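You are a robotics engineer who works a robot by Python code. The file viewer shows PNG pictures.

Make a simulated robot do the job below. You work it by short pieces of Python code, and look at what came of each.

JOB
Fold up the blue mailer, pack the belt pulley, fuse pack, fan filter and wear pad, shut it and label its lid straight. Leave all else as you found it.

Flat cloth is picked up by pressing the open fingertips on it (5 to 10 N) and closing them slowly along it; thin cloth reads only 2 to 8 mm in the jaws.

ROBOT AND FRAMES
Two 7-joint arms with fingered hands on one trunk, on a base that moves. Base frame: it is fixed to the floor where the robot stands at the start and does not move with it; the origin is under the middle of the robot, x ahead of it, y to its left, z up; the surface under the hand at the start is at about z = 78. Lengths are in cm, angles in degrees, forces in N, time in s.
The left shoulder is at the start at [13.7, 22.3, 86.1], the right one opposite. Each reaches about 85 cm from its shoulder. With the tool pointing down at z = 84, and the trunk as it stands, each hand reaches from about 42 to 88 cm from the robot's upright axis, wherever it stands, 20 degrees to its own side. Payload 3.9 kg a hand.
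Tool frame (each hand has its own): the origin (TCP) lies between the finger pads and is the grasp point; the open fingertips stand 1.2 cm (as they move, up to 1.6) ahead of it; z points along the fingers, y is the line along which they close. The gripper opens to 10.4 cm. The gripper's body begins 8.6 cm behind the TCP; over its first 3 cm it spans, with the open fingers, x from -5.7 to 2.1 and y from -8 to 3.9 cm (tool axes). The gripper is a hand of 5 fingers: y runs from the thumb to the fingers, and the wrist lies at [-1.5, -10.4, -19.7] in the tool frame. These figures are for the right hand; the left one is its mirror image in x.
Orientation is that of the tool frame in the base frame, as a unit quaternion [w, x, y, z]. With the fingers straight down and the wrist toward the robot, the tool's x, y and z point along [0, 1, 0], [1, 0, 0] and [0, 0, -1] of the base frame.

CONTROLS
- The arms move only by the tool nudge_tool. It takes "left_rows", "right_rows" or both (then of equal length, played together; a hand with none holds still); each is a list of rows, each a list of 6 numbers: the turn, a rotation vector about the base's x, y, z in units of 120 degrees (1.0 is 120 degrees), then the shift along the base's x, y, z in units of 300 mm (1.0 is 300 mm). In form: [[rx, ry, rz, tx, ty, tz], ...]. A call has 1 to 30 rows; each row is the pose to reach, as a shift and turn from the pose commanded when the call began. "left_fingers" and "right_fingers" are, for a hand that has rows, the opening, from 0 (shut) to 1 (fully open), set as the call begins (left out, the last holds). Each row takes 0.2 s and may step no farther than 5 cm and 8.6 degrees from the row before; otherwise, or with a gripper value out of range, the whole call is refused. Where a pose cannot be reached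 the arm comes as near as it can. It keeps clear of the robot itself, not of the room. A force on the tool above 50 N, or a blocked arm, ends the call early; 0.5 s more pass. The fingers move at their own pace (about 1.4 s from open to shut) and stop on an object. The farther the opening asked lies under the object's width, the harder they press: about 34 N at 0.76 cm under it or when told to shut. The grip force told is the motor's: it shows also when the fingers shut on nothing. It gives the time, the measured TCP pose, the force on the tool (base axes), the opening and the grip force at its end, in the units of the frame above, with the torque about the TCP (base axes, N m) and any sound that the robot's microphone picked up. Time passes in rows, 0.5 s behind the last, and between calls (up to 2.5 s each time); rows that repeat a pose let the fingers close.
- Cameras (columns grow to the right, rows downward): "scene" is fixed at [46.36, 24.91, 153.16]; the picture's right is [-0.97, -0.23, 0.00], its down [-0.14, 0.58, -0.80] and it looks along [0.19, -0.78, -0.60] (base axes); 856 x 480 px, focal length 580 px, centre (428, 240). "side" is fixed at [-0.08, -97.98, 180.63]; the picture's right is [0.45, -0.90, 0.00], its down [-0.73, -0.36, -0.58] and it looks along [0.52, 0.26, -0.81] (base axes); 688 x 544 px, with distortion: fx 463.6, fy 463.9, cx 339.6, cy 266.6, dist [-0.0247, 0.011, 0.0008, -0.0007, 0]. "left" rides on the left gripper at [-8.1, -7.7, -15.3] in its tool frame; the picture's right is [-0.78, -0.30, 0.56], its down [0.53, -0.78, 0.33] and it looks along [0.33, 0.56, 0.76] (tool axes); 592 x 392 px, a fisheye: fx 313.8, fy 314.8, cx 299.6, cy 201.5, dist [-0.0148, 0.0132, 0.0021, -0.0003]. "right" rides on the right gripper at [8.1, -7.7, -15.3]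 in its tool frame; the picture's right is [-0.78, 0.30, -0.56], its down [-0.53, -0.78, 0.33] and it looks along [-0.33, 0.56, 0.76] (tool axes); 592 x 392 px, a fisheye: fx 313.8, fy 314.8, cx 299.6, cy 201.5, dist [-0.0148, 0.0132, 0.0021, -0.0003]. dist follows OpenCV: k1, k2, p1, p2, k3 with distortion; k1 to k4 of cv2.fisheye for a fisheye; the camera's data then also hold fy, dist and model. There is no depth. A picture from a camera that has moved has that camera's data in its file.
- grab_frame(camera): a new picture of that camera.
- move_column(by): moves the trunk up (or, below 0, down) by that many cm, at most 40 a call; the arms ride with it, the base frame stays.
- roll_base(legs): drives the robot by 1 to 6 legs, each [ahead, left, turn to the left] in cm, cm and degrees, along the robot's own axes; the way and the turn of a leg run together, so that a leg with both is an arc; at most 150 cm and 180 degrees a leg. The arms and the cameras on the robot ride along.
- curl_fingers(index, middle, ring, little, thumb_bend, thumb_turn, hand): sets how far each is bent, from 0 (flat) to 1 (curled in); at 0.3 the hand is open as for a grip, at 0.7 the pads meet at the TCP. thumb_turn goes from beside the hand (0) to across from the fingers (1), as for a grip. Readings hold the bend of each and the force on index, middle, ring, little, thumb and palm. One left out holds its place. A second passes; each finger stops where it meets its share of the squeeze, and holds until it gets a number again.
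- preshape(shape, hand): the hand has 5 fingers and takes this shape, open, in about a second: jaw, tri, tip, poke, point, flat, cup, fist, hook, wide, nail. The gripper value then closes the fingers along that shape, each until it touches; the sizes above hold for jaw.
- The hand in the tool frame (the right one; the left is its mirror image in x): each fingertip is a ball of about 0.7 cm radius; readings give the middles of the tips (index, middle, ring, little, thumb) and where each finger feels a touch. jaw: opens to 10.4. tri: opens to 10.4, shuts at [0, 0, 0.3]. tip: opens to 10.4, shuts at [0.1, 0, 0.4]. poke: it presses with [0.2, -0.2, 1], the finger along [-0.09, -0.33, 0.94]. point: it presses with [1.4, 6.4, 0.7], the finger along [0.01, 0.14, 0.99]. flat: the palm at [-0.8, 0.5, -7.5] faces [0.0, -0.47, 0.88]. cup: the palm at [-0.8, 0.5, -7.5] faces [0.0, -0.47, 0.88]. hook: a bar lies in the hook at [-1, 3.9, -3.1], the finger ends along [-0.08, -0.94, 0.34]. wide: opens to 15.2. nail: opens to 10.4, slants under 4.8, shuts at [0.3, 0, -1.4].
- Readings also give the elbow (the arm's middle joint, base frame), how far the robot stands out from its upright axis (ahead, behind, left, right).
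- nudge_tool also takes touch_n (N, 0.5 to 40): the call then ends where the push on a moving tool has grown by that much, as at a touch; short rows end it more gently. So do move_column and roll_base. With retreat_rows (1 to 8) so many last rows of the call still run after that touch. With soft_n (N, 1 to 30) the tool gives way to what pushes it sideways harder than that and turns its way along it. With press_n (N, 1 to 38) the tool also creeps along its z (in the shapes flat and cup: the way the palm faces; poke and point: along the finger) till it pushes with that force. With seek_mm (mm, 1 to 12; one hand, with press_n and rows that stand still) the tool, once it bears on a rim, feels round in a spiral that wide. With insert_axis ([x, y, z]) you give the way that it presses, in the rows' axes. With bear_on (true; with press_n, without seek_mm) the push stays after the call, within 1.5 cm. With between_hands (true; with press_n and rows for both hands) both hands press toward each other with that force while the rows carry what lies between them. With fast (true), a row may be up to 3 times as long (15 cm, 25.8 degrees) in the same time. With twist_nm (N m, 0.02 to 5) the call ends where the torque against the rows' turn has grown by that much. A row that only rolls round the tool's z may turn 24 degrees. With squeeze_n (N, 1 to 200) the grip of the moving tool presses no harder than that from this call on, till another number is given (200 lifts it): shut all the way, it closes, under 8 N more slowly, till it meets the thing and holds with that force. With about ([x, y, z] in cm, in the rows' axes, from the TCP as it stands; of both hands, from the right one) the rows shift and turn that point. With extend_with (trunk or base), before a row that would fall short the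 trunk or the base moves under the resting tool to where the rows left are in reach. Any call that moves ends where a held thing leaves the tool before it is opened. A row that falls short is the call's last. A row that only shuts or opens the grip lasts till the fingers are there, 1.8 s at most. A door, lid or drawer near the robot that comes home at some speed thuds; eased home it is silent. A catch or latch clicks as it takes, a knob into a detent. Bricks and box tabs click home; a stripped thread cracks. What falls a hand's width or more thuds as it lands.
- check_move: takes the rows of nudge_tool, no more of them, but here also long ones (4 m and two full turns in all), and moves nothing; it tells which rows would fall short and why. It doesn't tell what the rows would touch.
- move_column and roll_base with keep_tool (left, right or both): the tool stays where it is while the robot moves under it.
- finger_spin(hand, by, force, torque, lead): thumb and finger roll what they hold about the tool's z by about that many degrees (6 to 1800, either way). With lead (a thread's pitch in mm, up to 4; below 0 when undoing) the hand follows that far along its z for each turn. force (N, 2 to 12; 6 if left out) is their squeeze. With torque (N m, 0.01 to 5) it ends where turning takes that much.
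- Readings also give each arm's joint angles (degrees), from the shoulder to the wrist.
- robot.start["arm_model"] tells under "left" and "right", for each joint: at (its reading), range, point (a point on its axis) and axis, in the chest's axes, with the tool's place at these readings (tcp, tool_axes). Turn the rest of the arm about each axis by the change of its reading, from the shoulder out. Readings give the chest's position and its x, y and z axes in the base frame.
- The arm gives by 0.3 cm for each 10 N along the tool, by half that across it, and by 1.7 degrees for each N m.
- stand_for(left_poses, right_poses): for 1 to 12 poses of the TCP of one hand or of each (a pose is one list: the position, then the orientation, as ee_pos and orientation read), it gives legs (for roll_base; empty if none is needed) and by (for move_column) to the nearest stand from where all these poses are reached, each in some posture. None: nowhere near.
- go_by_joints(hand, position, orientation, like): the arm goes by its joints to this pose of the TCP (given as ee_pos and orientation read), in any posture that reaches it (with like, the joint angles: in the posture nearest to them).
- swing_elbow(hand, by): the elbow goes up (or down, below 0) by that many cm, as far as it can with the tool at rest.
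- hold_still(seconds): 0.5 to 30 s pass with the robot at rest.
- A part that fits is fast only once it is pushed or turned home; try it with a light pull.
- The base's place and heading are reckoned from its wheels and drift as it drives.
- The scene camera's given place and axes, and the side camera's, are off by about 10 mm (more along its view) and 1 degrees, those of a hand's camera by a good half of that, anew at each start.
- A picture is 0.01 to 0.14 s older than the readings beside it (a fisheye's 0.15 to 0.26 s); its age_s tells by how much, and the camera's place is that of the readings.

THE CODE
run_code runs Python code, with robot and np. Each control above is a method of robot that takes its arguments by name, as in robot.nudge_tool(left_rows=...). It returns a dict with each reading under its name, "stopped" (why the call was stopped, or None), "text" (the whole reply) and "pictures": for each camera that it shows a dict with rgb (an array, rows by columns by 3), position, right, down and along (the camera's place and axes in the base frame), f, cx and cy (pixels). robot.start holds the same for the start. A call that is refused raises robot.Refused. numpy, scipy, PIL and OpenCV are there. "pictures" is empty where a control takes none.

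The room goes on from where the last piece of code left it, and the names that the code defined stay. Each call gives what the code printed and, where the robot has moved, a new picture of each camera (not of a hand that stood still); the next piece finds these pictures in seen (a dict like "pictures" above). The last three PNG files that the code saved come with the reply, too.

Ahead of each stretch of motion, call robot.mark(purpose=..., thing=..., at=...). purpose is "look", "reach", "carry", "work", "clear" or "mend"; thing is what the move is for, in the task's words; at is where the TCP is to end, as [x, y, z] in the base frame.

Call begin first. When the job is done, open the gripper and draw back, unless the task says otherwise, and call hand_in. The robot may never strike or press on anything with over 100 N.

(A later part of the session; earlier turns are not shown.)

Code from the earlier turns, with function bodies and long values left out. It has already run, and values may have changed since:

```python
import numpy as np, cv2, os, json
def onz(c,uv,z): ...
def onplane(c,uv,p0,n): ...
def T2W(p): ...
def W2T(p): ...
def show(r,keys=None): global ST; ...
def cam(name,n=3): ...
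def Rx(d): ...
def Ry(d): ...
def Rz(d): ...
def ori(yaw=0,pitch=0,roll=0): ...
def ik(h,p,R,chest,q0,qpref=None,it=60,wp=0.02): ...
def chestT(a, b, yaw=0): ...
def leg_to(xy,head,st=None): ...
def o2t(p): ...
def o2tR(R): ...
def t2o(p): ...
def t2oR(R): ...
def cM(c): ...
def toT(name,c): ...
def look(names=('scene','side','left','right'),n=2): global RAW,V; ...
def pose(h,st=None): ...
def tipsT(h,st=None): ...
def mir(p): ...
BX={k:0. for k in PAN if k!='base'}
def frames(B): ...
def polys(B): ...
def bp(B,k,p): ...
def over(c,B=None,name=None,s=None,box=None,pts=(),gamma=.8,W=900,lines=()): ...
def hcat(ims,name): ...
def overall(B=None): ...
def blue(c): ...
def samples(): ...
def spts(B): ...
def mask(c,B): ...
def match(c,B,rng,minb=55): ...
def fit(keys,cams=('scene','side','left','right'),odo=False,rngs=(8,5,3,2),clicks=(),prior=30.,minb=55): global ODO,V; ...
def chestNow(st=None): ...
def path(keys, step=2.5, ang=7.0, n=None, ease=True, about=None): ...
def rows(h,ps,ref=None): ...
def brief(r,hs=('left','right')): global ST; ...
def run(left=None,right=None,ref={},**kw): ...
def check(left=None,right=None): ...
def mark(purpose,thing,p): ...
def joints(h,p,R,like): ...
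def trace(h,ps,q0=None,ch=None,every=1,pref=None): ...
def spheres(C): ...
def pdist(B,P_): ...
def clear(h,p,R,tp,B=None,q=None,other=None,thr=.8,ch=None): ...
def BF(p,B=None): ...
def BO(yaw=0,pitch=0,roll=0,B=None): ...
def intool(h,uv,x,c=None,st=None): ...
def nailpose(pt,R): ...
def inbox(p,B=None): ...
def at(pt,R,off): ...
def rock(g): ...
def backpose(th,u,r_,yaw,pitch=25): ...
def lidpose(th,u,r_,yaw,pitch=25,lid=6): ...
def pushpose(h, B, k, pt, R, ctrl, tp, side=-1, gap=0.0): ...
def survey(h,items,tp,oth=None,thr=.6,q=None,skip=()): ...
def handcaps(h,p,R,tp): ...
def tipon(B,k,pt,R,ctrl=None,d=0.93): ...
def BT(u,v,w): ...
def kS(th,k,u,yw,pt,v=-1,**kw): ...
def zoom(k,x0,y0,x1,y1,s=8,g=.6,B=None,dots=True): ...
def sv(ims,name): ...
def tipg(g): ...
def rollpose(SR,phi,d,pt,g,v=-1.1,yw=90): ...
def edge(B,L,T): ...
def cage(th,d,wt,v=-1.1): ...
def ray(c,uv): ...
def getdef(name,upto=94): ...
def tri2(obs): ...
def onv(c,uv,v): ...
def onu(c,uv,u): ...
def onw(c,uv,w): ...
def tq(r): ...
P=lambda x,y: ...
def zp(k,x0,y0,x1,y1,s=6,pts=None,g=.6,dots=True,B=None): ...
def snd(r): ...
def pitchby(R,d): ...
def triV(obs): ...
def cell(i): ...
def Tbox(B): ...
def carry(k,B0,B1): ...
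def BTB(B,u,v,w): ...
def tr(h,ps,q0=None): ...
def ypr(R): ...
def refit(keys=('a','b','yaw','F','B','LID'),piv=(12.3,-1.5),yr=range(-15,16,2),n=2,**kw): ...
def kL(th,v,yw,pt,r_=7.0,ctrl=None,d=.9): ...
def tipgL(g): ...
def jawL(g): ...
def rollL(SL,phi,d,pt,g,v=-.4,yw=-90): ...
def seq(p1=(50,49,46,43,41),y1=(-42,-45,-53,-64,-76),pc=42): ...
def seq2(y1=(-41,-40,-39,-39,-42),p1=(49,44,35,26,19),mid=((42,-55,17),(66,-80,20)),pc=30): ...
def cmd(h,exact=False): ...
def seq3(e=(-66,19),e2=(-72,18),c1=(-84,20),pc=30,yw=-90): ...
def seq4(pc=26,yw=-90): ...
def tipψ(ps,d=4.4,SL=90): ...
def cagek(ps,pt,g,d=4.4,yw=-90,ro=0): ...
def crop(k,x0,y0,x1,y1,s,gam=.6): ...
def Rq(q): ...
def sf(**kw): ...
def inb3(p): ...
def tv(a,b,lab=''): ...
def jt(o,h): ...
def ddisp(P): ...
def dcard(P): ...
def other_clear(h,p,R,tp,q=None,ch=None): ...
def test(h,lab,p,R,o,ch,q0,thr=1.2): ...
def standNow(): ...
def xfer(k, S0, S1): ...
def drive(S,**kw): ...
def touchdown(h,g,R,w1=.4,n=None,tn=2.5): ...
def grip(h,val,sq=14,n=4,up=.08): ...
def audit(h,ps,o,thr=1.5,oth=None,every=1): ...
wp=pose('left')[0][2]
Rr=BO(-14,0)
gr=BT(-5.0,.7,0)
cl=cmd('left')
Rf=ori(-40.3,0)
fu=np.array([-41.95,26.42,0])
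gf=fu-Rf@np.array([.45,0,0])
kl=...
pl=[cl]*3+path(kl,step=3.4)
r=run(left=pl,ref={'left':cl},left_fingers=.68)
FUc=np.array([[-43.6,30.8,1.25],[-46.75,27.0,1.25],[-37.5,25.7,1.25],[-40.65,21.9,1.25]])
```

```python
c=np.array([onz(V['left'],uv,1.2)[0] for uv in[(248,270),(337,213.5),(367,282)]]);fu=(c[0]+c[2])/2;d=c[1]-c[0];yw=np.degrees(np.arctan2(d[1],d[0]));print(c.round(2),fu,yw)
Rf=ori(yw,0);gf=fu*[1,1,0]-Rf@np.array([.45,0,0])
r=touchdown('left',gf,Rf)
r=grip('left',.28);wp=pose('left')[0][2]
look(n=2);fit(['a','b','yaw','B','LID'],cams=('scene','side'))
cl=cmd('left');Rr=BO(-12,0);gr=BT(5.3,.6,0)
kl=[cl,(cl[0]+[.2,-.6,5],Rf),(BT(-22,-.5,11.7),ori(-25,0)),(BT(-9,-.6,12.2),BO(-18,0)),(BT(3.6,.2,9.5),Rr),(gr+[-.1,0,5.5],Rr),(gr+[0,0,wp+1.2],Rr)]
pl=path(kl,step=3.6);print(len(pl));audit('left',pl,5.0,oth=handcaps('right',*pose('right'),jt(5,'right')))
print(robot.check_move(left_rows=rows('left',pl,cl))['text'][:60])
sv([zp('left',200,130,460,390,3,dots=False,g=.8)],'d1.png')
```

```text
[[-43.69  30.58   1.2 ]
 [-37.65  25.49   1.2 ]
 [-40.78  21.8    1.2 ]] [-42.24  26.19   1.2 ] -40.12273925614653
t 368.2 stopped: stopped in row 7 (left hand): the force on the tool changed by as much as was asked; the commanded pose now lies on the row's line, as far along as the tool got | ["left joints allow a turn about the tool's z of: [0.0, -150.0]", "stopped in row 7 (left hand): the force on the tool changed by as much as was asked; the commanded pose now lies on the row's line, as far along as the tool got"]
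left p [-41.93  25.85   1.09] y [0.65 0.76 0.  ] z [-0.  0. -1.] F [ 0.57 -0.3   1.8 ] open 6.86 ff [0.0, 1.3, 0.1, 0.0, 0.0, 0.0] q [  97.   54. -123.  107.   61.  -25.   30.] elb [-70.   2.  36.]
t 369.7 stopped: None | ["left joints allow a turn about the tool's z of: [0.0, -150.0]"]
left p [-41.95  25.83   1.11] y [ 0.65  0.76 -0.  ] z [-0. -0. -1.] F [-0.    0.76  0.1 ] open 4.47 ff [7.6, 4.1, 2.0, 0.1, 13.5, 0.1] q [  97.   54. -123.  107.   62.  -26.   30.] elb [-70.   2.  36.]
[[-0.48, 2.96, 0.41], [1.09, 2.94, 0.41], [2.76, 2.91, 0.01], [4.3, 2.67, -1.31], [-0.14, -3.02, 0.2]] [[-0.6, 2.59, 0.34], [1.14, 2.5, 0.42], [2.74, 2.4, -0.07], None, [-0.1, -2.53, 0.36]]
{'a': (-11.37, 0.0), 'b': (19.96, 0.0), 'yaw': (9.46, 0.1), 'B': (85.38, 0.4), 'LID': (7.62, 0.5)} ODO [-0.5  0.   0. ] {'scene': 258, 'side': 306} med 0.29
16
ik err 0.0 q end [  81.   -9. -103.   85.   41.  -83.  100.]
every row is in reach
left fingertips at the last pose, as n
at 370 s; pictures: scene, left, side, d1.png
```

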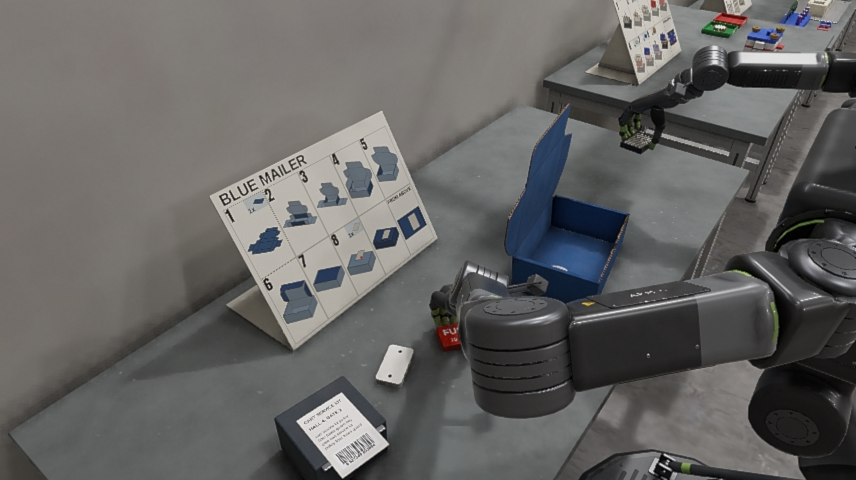

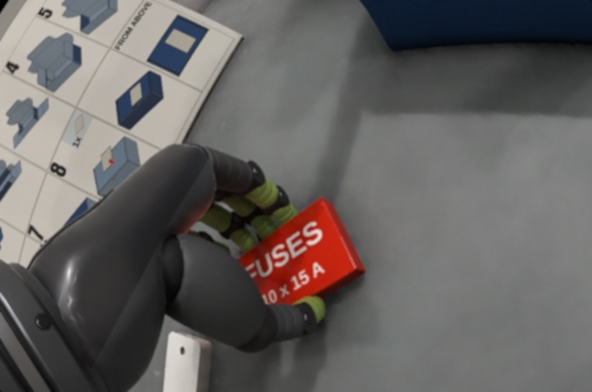

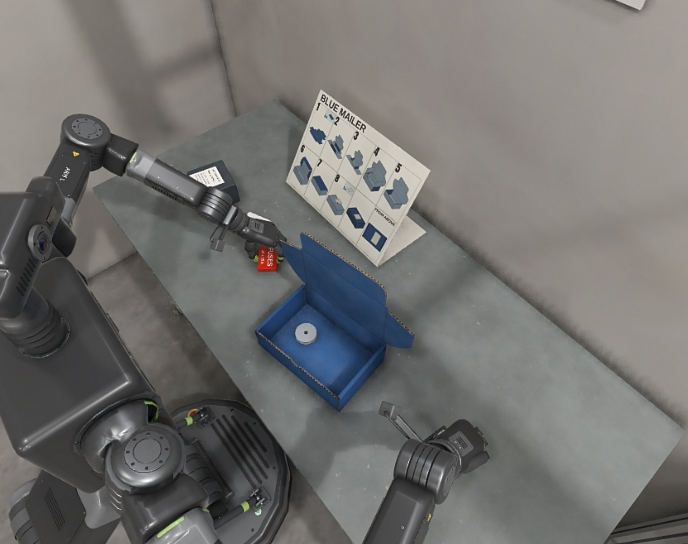

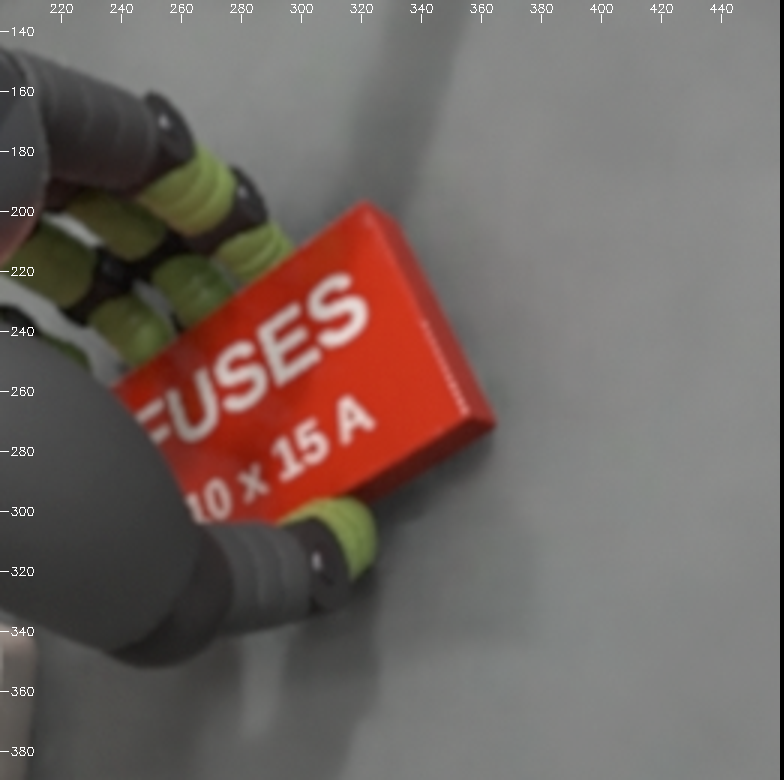

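```python
mark('carry','fuse pack',gr+[0,0,wp+.3])
r=run(left=pl,ref={'left':cl});snd(r)
if r['stopped'] is None and r['left_finger forces'][4]>2:
    r=touchdown('left',gr,Rr,w1=wp-.2);snd(r)
look(n=2);print(inbox(tipsT('left')).round(2));fit(['a','b','yaw','B','LID'],cams=('scene','side'))
p,R=pose('left');FUB=p+R@np.array([.45,0,0]);print('fuse at',inbox(FUB))
# next: left to the wear pad, right in with the filter
cl=cmd('left');cr=cmd('right')
Rp_=ori(21.5,0);pd=np.array([-54.7,31.0,0]);gp=pd-Rp_@np.array([.45,0,0])
kl=[cl,(cl[0]+[0,-.2,6],cl[1]),(BT(1,-.8,11.8),BO(-10,0)),(BT(-20,-1,12),ori(3,0)),(gp+[3.5,-2.6,9],ori(18,0)),(gp+[.2,-.2,5.2],Rp_),(gp+[0,0,3.0],Rp_)]
pl=[cl]*3+path(kl,step=3.6)
Rq_=BO(0,0);gq=FUB*[1,1,0]-Rq_@np.array([-.45,0,0])
kr=[cr,(BT(22,-2,13.5),BO(-6,0)),(BT(9,-.3,12.3),Rq_),(gq+[.2,0,8.5],Rq_),(gq+[0,0,3.7],Rq_)]
nr=len(pl)-6;pr=[cr]*6+path(kr,n=nr);print(len(pl),max(np.linalg.norm(pr[i+1][0]-pr[i][0]) for i in range(len(pr)-1)))
audit('left',pl,6.8,thr=1.);audit('right',pr,5.2,thr=1.)
e,QL=tr('left',pl);e,QR=tr('right',pr)
def gap(a,b):
    N,P_,r_=spheres(a);N2,P2,r2=spheres(b);return (np.linalg.norm(P_[:,None]-P2[None],axis=2)-r_[:,None]-r2[None]).min()
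print([round(gap(handcaps('left',*pl[i],jt(6.8,'left')),handcaps('right',*pr[i],jt(5.2,'right'))),1) for i in range(len(pl))])
print(robot.check_move(left_rows=rows('left',pl,cl),right_rows=rows('right',pr,cr))['text'][:200])
```

```text
t 373.4 stopped: None | ["left joints allow a turn about the tool's z of: [150.0, -40.0]"]
left p [-6.11 21.53  2.14] y [0.04 1.   0.01] z [-0.    0.01 -1.  ] F [ 1.09  1.01 -1.5 ] open 4.39 ff [7.2, 3.8, 2.0, 0.0, 13.1, 0.0] q [ 73.  -7. -95.  86.  33. -88.  94.] elb [-39.  12.  25.]
[]
t 374.9 stopped: stopped in row 4 (left hand): the force on the tool changed by as much as was asked; the commanded pose now lies on the row's line, as far along as the tool got | ["left joints allow a turn about the tool's z of: [150.0, -40.0]", "stopped in row 4 (left hand): the force on the tool changed by as much as was asked; the commanded pose now lies on the row's line, as far along as the tool got"]
left p [-6.28 21.52  1.28] y [0.04 1.   0.01] z [ 0.    0.01 -1.  ] F [-0.03  0.32  0.7 ] open 4.4 ff [7.5, 3.9, 2.2, 0.0, 13.2, 0.0] q [ 70.  -7. -93.  86.  29. -89.  92.] elb [-39.  11.  23.]
["stopped in row 4 (left hand): the force on the tool changed by as much as was asked; the commanded pose now lies on the row's line, as far along as the tool got"]
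[[ 6.35  3.51  0.89]
 [ 4.81  3.81  0.89]
 [ 3.17  4.13  1.28]
 [ 1.61  4.2   2.6 ]
 [ 4.68 -2.24  0.94]]
{'a': (-11.33, 0.0), 'b': (19.95, 0.0), 'yaw': (9.5, 0.1), 'B': (85.35, 0.4), 'LID': (7.65, 0.5)} ODO [-0.5  0.   0. ] {'scene': 153, 'side': 226} med 0.29
fuse at [4.8  0.81 1.28]
23 2.542640488128071
ik err 0.0 q end [ 80.  59. -97. 103.  40. -64.  82.]
ik err 0.0 q end [ 63.  51. -81. 124.  32. -73.  68.]
[np.float64(13.2), np.float64(13.2), np.float64(13.2), np.float64(12.0), np.float64(10.1), np.float64(9.6), np.float64(10.7), np.float64(11.3), np.float64(12.4), np.float64(13.8), np.float64(15.3), np.float64(16.7), np.float64(17.7), np.float64(18.2), np.float64(18.5), np.float64(18.9), np.float64(19.7), np.float64(21.0), np.float64(21.8), np.float64(23.0), np.float64(25.6), np.float64(27.3), np.float64(27.5)]
every row is in reach
left fingertips at the last pose, as now bent (base frame): [[69.2, -38.6, 80.8], [69.2, -36.9, 80.8], [69.3, -35.2, 81.2], [69.0, -33.7, 82.4], [63.2, -37.8, 80.9]]
right finger
at 375 s; pictures: scene, left, side
```

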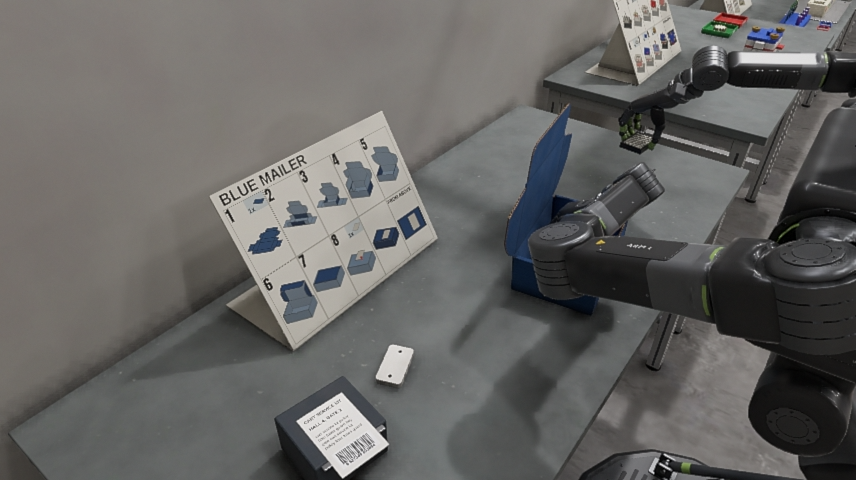

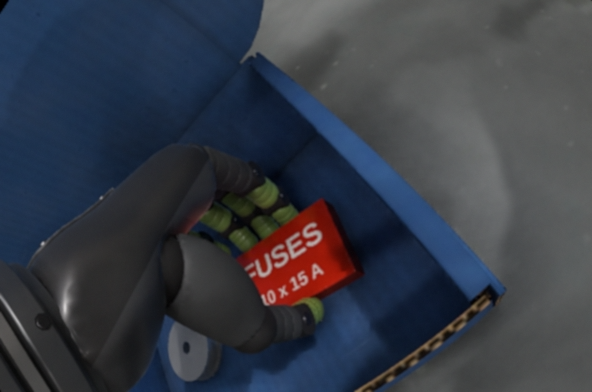

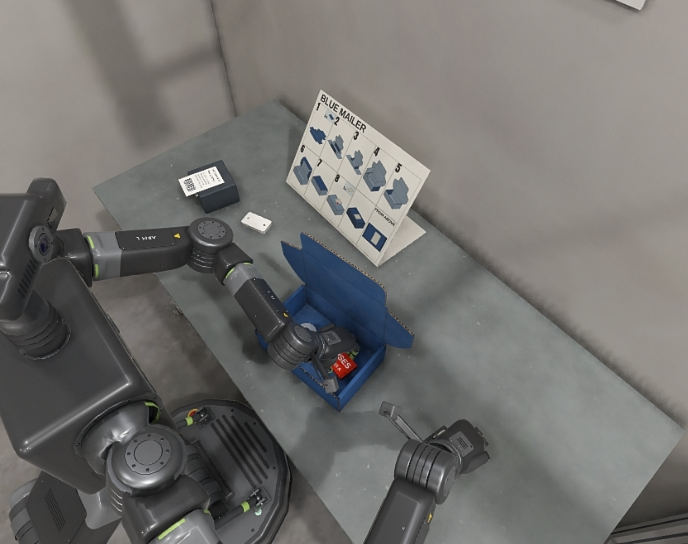

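```python
mark('carry','fan filter',gq+[0,0,2.6])
r=run(left=pl,right=pr,ref={'left':cl,'right':cr},left_fingers=.66);snd(r)
look(n=2);fit(['a','b','yaw','B','LID'])
sv([zp('left',180,130,460,390,3,pts=np.array([[-57.3,30,1.2],[-52.1,32.05,1.2]]),dots=False,g=.8),zp('right',120,80,460,390,3,dots=True,g=.6)],'d1.png')
```

```text
t 381.8 stopped: None | ["left joints allow a turn about the tool's z of: [200.0, -130.0]", "right joints allow a turn about the tool's z of: [100.0, -230.0]"]
left p [-54.32  31.06   3.06] y [-0.36  0.93 -0.01] z [ 0.   -0.01 -1.  ] F [-0.2   0.46  0.  ] open 6.88 ff [0.0, 0.0, 0.0, 0.0, 0.0, 0.0] q [ 78.  59. -93. 104.  41. -65.  80.] elb [-72.  -1.  31.]
right p [-7.31 21.57  3.78] y [-0.16  0.99  0.  ] z [-0.  0. -1.] F [ 0.76 -0.76  0.2 ] open 4.63 ff [8.6, 3.4, 1.6, 0.0, 13.6, 0.0] q [ 62.  51. -80. 125.  32. -74.  68.] elb [24.  0. 24.]
[]
{'a': (-11.72, 0.0), 'b': (21.34, 0.0), 'yaw': (9.43, 0.1), 'B': (96.02, 0.5), 'LID': (-3.1, 0.6)} ODO [-0.5  0.   0. ] {'scene': 174, 'side': 209, 'left': 0, 'right': 27} med 0.45
at 382 s; pictures: scene, right, left, side, d1.png
```

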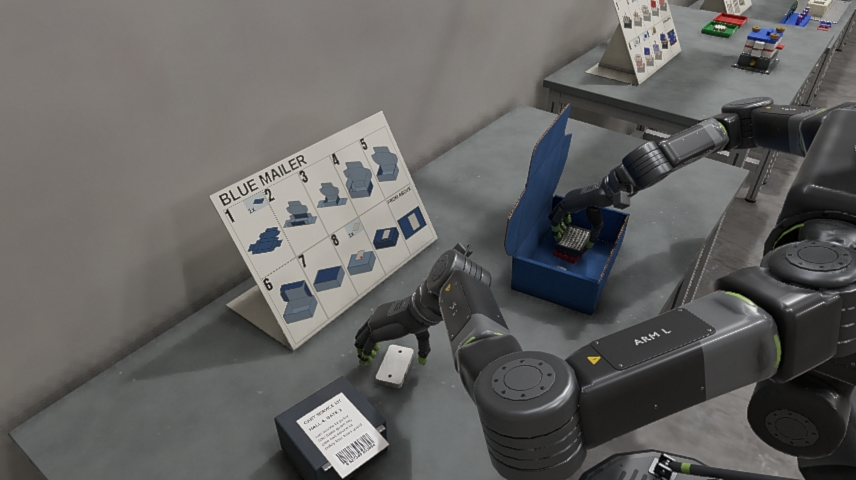

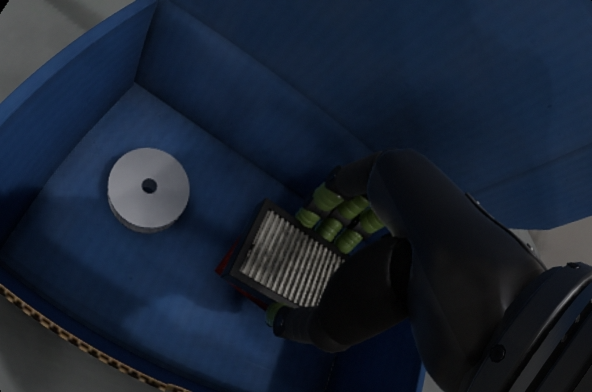

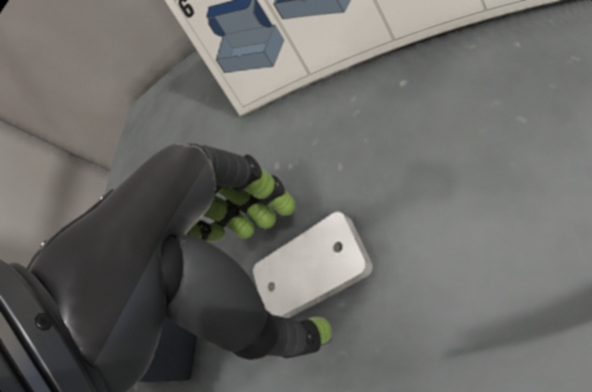

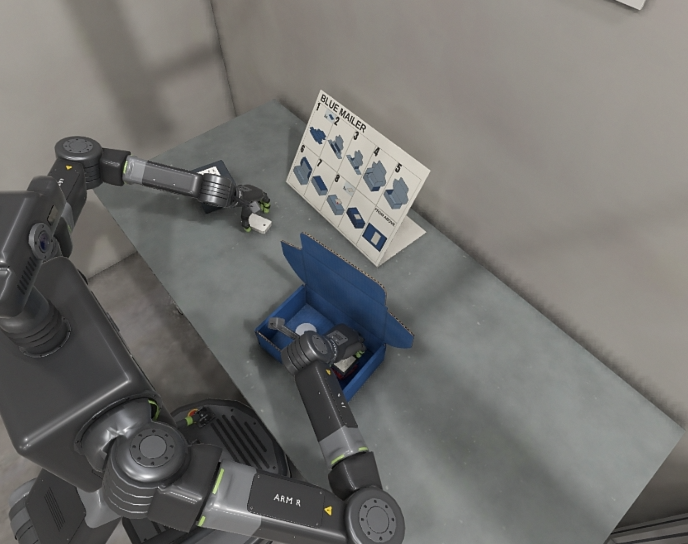

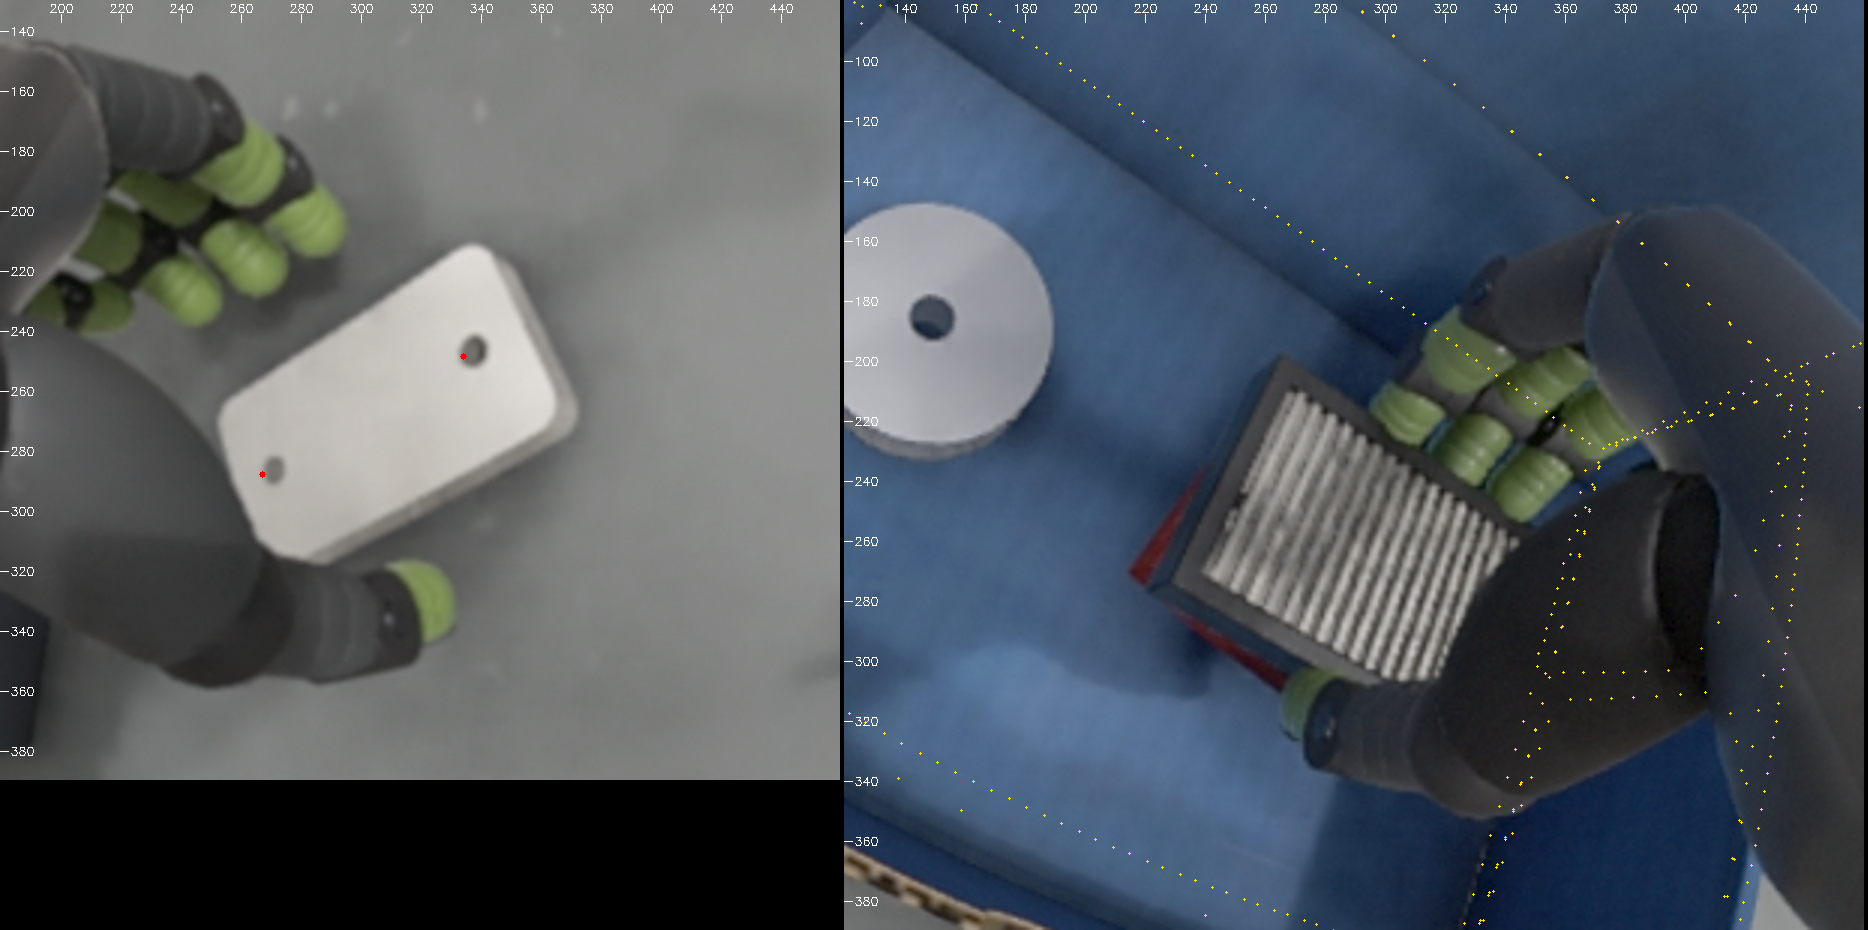

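```python
BX.update(a=-11.34,b=19.95,yaw=9.5,B=85.4,LID=7.6)
c=np.array([onz(V['left'],uv,1.15)[0] for uv in[(271,286.3),(337.5,246.5)]]);pd=c.mean(0);d=c[1]-c[0];yw=np.degrees(np.arctan2(d[1],d[0]));print(pd,yw)
Rp_=ori(yw,0);gp=pd*[1,1,0]-Rp_@np.array([.45,0,0])
mark('carry','fan filter',gq+[0,0,2.5])
r=touchdown('right',gq,Rq_,w1=1.8);snd(r)
mark('reach','wear pad',gp+[0,0,1.1])
r=touchdown('left',gp,Rp_)
cl=cmd('left');cr=cmd('right')
r=run(left=[(cl[0]+[0,0,.08],cl[1])]*4,right=[cr]*4,ref={'left':cl,'right':cr},left_fingers=.26,right_fingers=.66,squeeze_n=14);snd(r)
wp=pose('left')[0][2]
look(n=2)
sv([zp('left',180,130,460,390,3,dots=False,g=.8),zp('right',80,60,460,390,3,dots=True,g=.6)],'d1.png')
```

```text
[-54.44  31.12   1.15] 21.86993304011544
t 383.2 stopped: stopped in row 4 (right hand): the force on the tool changed by as much as was asked; the commanded pose now lies on the row's line, as far along as the tool got | ["right joints allow a turn about the tool's z of: [100.0, -230.0]", "stopped in row 4 (right hand): the force on the tool changed by as much as was asked; the commanded pose now lies on the row's line, as far along as the tool got"]
right p [-7.14 21.45  2.84] y [-0.16  0.99 -0.  ] z [-0. -0. -1.] F [-0.25 -0.43  0.9 ] open 4.67 ff [8.7, 3.3, 1.6, 0.0, 13.8, 0.1] q [ 61.  51. -80. 124.  30. -72.  68.] elb [24.  0. 24.]
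["stopped in row 4 (right hand): the force on the tool changed by as much as was asked; the commanded pose now lies on the row's line, as far along as the tool got"]
t 385.2 stopped: stopped in row 7 (left hand): the force on the tool changed by as much as was asked; the commanded pose now lies on the row's line, as far along as the tool got | ["left joints allow a turn about the tool's z of: [50.0, -130.0]", "stopped in row 7 (left hand): the force on the tool changed by as much as was asked; the commanded pose now lies on the row's line, as far along as the tool got"]
left p [-54.02  31.3    1.09] y [-0.37  0.93 -0.  ] z [-0.01 -0.   -1.  ] F [-0.18 -0.84  1.6 ] open 6.83 ff [0.0, 1.2, 0.0, 0.0, 0.0, 0.0] q [ 75.  58. -93. 102.  38. -64.  82.] elb [-71.  -0.  30.]
t 386.9 stopped: None | ["left joints allow a turn about the tool's z of: [50.0, -130.0]", "right joints allow a turn about the tool's z of: [100.0, -230.0]"]
left p [-53.96  31.15   1.2 ] y [-0.37  0.93 -0.  ] z [-0.01 -0.   -1.  ] F [ 0.12  0.49 -0.6 ] open 3.66 ff [7.8, 3.3, 1.9, 0.0, 13.1, 0.0] q [ 75.  58. -93. 102.  38. -64.  82.] elb [-71.  -0.  30.]
right p [-7.19 21.4   2.7 ] y [-0.16  0.99 -0.  ] z [-0. -0. -1.] F [ 0.78 -0.54 -0.2 ] open 7.05 ff [0.0, 0.0, 0.1, 0.1, 0.0, 0.1] q [ 61.  51. -80. 124.  30. -73.  69.] elb [24.  0. 24.]
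[]
at 387 s; pictures: scene, right, left, side, d1.png
```

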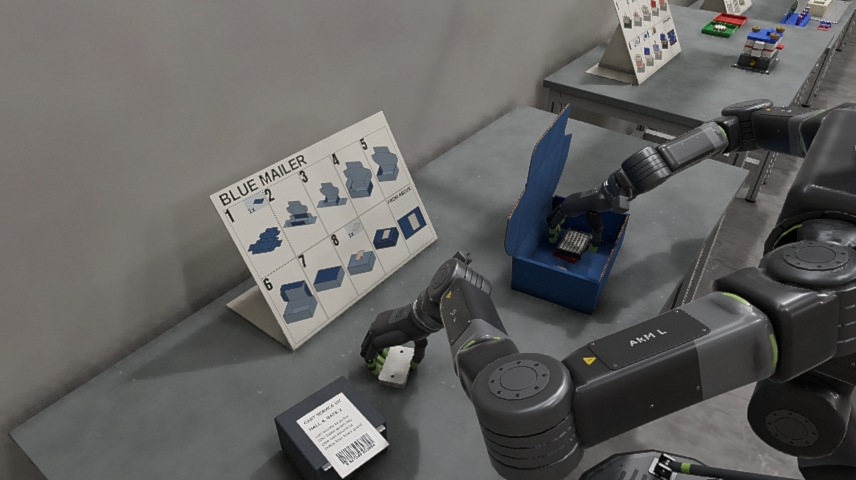

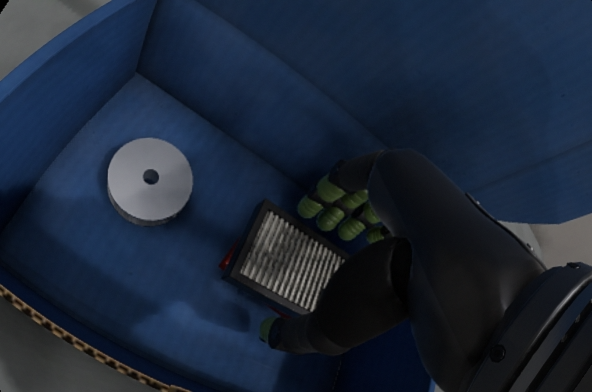

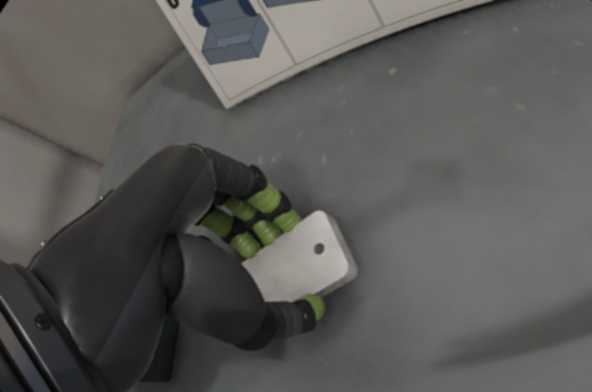

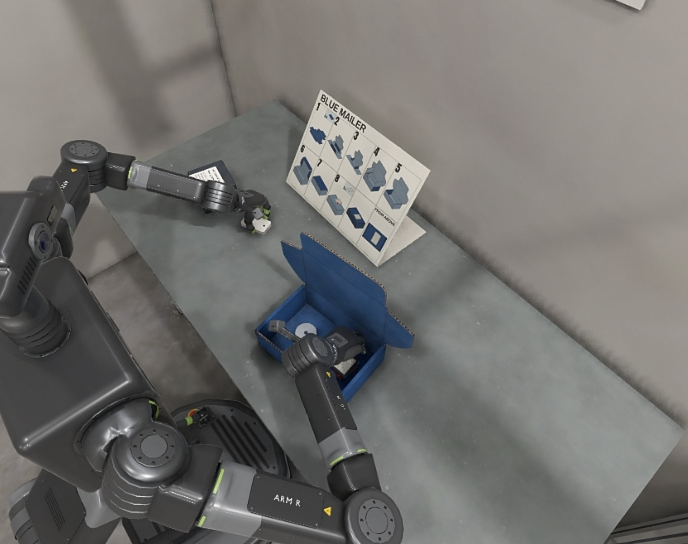

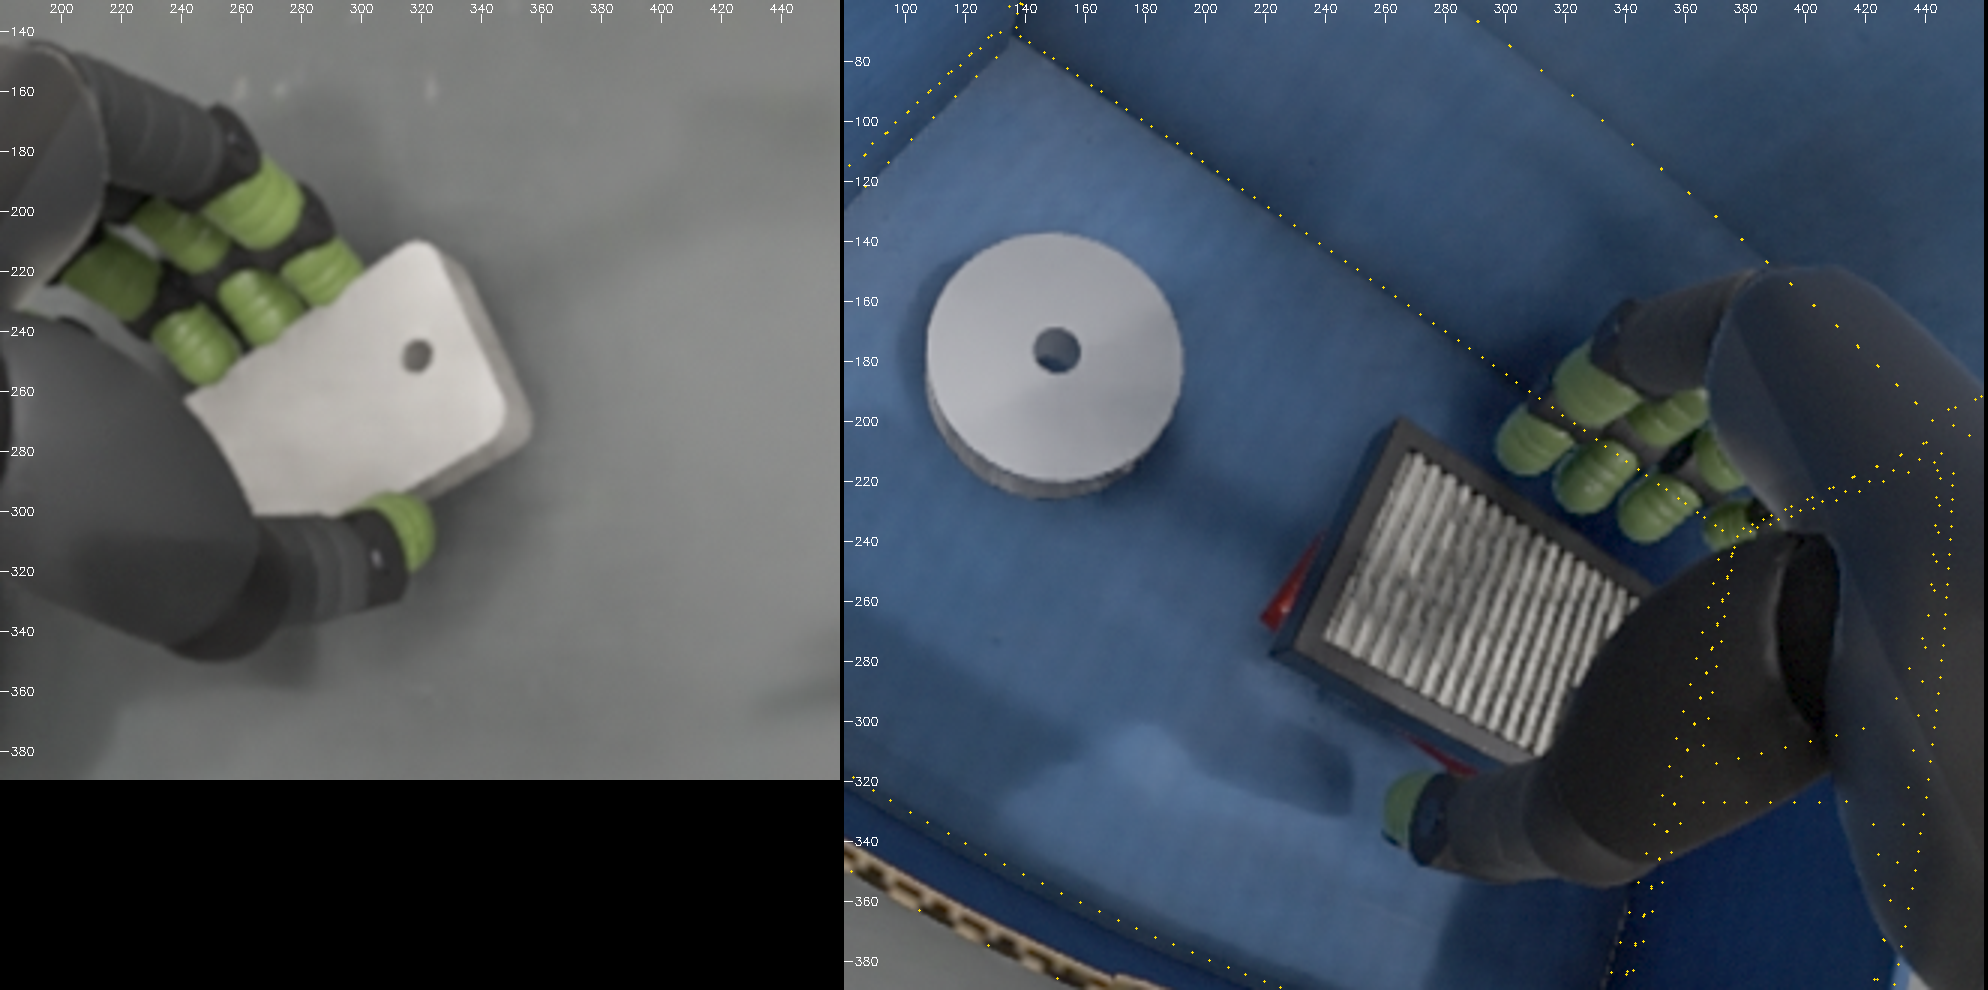

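```python
def lidax(phi):
    f=np.radians(phi);return np.array([0,-np.cos(f),np.sin(f)]),np.array([0,-np.sin(f),-np.cos(f)])
def BL(phi,psi=None,tk=None,B=None,**kw):
    D=dict(B or BX,**kw);D['LID']=180-phi-D['B']
    if psi is not None: D['DL']=D['DR']=psi
    if tk is not None: D['TK']=tk
    return D
PC=np.array([0,-.1,.3])
def flapR(h,phi,pe,beta,B=None):
    sg=-1 if h=='left' else 1;el,en=lidax(phi);u=np.array([sg,0,0.]);p=np.radians(pe);b=np.radians(beta)
    es=np.cos(p)*u+np.sin(p)*en;eo=np.sin(p)*u-np.cos(p)*en
    y=-eo;z=-np.cos(b)*es-np.sin(b)*el
    return Rz((B or BX)['yaw'])@np.c_[np.cross(y,z),y,z]
def flapk(h,D,phiH,pe,beta,s=5.3,l=11.2,back=0):
    sg=-1 if h=='left' else 1;R=flapR(h,phiH,pe,beta,D);pt=bp(D,'DL' if sg<0 else 'DR',(sg*(11.5+s),15.8+l))
    return (pt-R@PC-back*R[:,2],R)
BX.update(DL=0,DR=0,TK=1,F=87)
S3=np.array([-11.34+45*np.sin(np.radians(9.5)),19.95-45*np.cos(np.radians(9.5)),9.5]);ch3=chestT(*S3);print(S3)
seq=[('pre',BL(87,0),87,32,50,5,6.),('grip',BL(87,0),87,32,50,0,6.),('shut',BL(87,10),87,36,50,0,1.2),('45',BL(87,45),87,60,50,0,.5),('75',BL(86,75),86,80,50,0,.5),('100',BL(84,100),85,97,50,0,.5),('70',BL(68,100),78,96,50,0,.5),('50',BL(50,97),70,94,50,0,.5),('34',BL(34,92),62,92,50,0,.5),('open',BL(36,88),62,92,50,0,3.5),('out',BL(42,88),62,92,50,6,3.5)]
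for h in('left','right'):
    q=np.array(ST[h+'_joint angles'])
    for lab,D,ph,pe,be,bk,o in seq:
        k=flapk(h,D,ph,pe,be,back=bk);q,e,er,pts=ik(h,*k,ch3,q,it=40)
        c={a:b for a,b in clear(h,*k,jt(o,h),D,q,None,.7,ch3).items()}
        print(h,lab,inbox(k[0]).round(1),q.round(),round(e,1),round(er,1),'reach',np.linalg.norm(pts[5]-pts[1]).round(),'elb',inbox(pts[3]).round(),'wr',inbox(pts[5]).round(),c)
```

```text
[ -3.91 -24.43   9.5 ]
left pre [-19.6   5.9  22.8] [ 113.   48. -119.   77.  -21.   77.   30.] 0.0 0.0 reach 52.0 elb [-46. -20.  44.] wr [-35.   8.  39.] {}
left grip [-16.9   7.8  19. ] [ 100.   44. -105.   73.  -30.   76.   33.] 0.0 0.0 reach 53.0 elb [-44. -18.  39.] wr [-32.  10.  35.] {}
left shut [-16.8   6.9  19. ] [ 97.  48. -98.  79. -35.  72.  40.] 0.0 0.0 reach 51.0 elb [-46. -19.  38.] wr [-32.   8.  35.] {'f3/DL': 0.3, 'th/DL': 0.4, 'f0/DL': 0.7, 'f2/DL': -0.2, 'f1/DL': 0.1}
left 45 [-15.3   4.1  18.8] [ 97.  60. -98. 105. -51.  43.  71.] 0.0 0.0 reach 42.0 elb [-50. -24.  38.] wr [-30.  -2.  35.] {'f3/DL': 0.4, 'th/DL': 0.1, 'f0/DL': 0.3, 'f2/DL': -0.1, 'f1/DL': 0.0}
left 75 [-12.8   2.5  18.7] [ 100.   60. -104.  121.  -97.   28.  128.] 0.0 0.0 reach 35.0 elb [-50. -25.  38.] wr [-25.  -8.  34.] {'f3/DL': 0.7, 'th/DL': 0.1, 'f0/DL': 0.3, 'f2/DL': 0.2, 'f1/DL': 0.2}
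left 100 [-10.5   2.1  18.4] [  58.   49.  -56.  129. -134.   60.  156.] 0.0 0.0 reach 31.0 elb [-46. -23.  24.] wr [-19. -12.  33.] {'th/DL': 0.1, 'f0/DL': 0.2, 'f2/DL': 0.5, 'f1/DL': 0.3}
left 70 [-10.5  -0.6  16.2] [  29.   38.  -33.  136. -146.   67.  138.] 0.0 0.0 reach 27.0 elb [-42. -30.  13.] wr [-20. -16.  29.] {'th/DL': 0.1, 'f0/DL': 0.2, 'f2/DL': 0.6, 'f1/DL': 0.4}
left 50 [-10.7  -2.9  13. ] [   5.   24.  -18.  139. -151.   61.  112.] 0.0 0.0 reach 26.0 elb [-35. -40.   7.] wr [-20. -20.  24.] {'f3/DL': 0.7, 'th/DL': 0.1, 'f0/DL': 0.2, 'f2/DL': 0.6, 'f1/DL': 0.4}
left 34 [-11.2  -3.9   9.6] [ -10.   13.  -10.  135. -144.   50.   83.] 0.0 0.0 reach 28.0 elb [-30. -48.   5.] wr [-21. -22.  18.] {'f3/LID': 0.6, 'f3/DL': 0.5, 'th/DL': 0.1, 'f0/DL': 0.2, 'f2/DL': 0.4, 'f1/DL': 0.3}
left open [-11.6  -3.8  10. ] [ -11.    7.   -6.  136. -142.   54.   76.] 0.0 0.0 reach 27.0 elb [-27. -48.   5.] wr [-22. -22.  19.] {'f3/LID': 0.7}
left out [-11.4  -9.1  13.5] [ -18.    4.   -5.  143. -144.   61.   77.] 4.4 5.6 reach 24.0 elb [-25. -52.   5.] wr [-21. -26.  20.] {}
right pre [19.6  5.9 22.8] [  82.   49.  -67.   76.  130.  -90. -133.] 0.0 0.0 reach 52.0 elb [ 46. -20.  33.] wr [35.  8. 39.] {}
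right grip [16.9  7.8 19. ] [  75.   42.  -60.   72.  122.  -90. -133.] 0.0 0.0 reach 53.0 elb [ 43. -18.  30.] wr [32. 10. 35.] {}
right shut [16.8  6.9 19. ] [  70.   44.  -55.   79.  119.  -87. -127.] 0.0 0.0 reach 51.0 elb [ 44. -19.  28.] wr [32.  8. 35.] {'f3/DR': 0.3, 'th/DR': 0.4, 'f0/DR': 0.7, 'f2/DR': -0.2, 'f1/DR': 0.1}
right 45 [15.3  4.1 18.8] [ 62.  55. -53. 104. 108. -61. -98.] 0.0 0.0 reach 42.0 elb [ 48. -25.  28.] wr [30. -2. 35.] {'f3/DR': 0.4, 'th/DR': 0.1, 'f0/DR': 0.3, 'f2/DR': -0.1, 'f1/DR': 0.0}
right 75 [12.8  2.5 18.7] [ 63.  58. -59. 121.  79. -47. -58.] 0.0 0.0 reach 35.0 elb [ 49. -26.  28.] wr [25. -8. 34.] {'f3/DR': 0.7, 'th/DR': 0.1, 'f0/DR': 0.3, 'f2/DR': 0.2, 'f1/DR': 0.2}
right 100 [10.5  2.1 18.4] [ 61.  51. -60. 129.  47. -57. -22.] 0.0 0.0 reach 31.0 elb [ 46. -23.  26.] wr [ 19. -12.  33.] {'th/DR': 0.1, 'f0/DR': 0.2, 'f2/DR': 0.5, 'f1/DR': 0.3}
right 70 [10.5 -0.6 16.2] [ 52.  54. -61. 136.  30. -53. -18.] 0.0 0.0 reach 27.0 elb [ 48. -26.  24.] wr [ 20. -16.  29.] {'th/DR': 0.1, 'f0/DR': 0.2, 'f2/DR': 0.6, 'f1/DR': 0.4}
right 50 [10.7 -2.9 13. ] [ 39.  57. -62. 139.   9. -45. -16.] 0.0 0.0 reach 26.0 elb [ 49. -31.  22.] wr [ 20. -20.  24.] {'f3/DR': 0.7, 'th/DR': 0.1, 'f0/DR': 0.2, 'f2/DR': 0.6, 'f1/DR': 0.4}
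right 34 [11.2 -3.9  9.6] [ 25.  57. -60. 135. -13. -35. -12.] 0.0 0.0 reach 28.0 elb [ 49. -35.  19.] wr [ 21. -22.  18.] {'f3/LID': 0.6, 'f3/DR': 0.5, 'th/DR': 0.1, 'f0/DR': 0.2, 'f2/DR': 0.4, 'f1/DR': 0.3}
right open [11.6 -3.8 10. ] [ 25.  58. -60. 136. -12. -34. -12.] 0.0 0.0 reach 27.0 elb [ 49. -35.  20.] wr [ 22. -22.  19.] {'f3/LID': 0.7}
right out [11.4 -9.1 13.5] [ 21.  63. -59. 143. -15. -42. -12.] 4.6 5.5 reach 24.0 elb [ 50. -37.  21.] wr [ 22. -25.  20.] {}
at 387 s; pictures: none, as the robot has not moved
```

```python
S3=np.array([-11.34+51.5*np.sin(np.radians(9.5)),19.95-51.5*np.cos(np.radians(9.5)),9.5])
cl=cmd('left');cr=cmd('right')
kl=[cl,(cl[0]+[.3,-.3,4.5],cl[1]),(np.array([-47,26,12.5]),ori(2,0))]
kr=[cr,(cr[0]+[0,-.3,5.5],cr[1]),(cr[0]+[2,-1.8,10.5],ori(18,0)),(np.array([5.5,19,18]),ori(62,0))]
pr=path(kr,step=3,ang=7.5);pl=path(kl,n=len(pr));print(len(pr))
audit('right',pr,7.0,thr=.8);audit('left',pl,4.2)
t=robot.check_move(left_rows=rows('left',pl,cl),right_rows=rows('right',pr,cr))['text'];print(t[:60])
Sn=standNow()
for f in(.25,.5,.75,1):
    S=Sn+(S3-Sn)*f;print(f,[clear(h,*xfer(k,Sn,S),jt(7,h),BX,None,None,2.5) for h,k in(('left',pl[-1]),('right',pr[-1]))])
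if t.startswith('every'):
    mark('carry','wear pad',pl[-1][0])
    r=run(left=pl,right=pr,ref={'left':cl,'right':cr});snd(r)
```

```text
11
ik err 0.0 q end [ 76.  77. -67. 114. 106. -64. -29.]
ik err 0.0 q end [ 82.  63. -83. 122.  50. -73.  66.]
every row is in reach
left fingertips at the last pose, as n
0.25 [{}, {}]
0.5 [{}, {}]
0.75 [{}, {}]
1 [{}, {}]
t 390.2 stopped: None | ["left joints allow a turn about the tool's z of: [220.0, -110.0]", "right joints allow a turn about the tool's z of: [170.0, -160.0]"]
left p [-47.11  26.03  12.45] y [-0.04  1.   -0.  ] z [ 0.01 -0.   -1.  ] F [-0.09 -0.04  0.6 ] open 3.68 ff [7.6, 3.5, 2.3, 0.1, 13.3, 0.1] q [ 85.  64. -88. 121.  51. -70.  67.] elb [-73.  -2.  34.]
right p [ 5.55 18.86 18.04] y [-0.88  0.47  0.  ] z [ 0.  0. -1.] F [-0.8   0.09 -0.1 ] open 7.04 ff [0.0, 0.0, 0.1, 0.0, 0.0, 0.0] q [ 75.  78. -66. 115. 106. -64. -28.] elb [ 32. -10.  34.]
[]
at 390 s; pictures: scene, right, left, side
```

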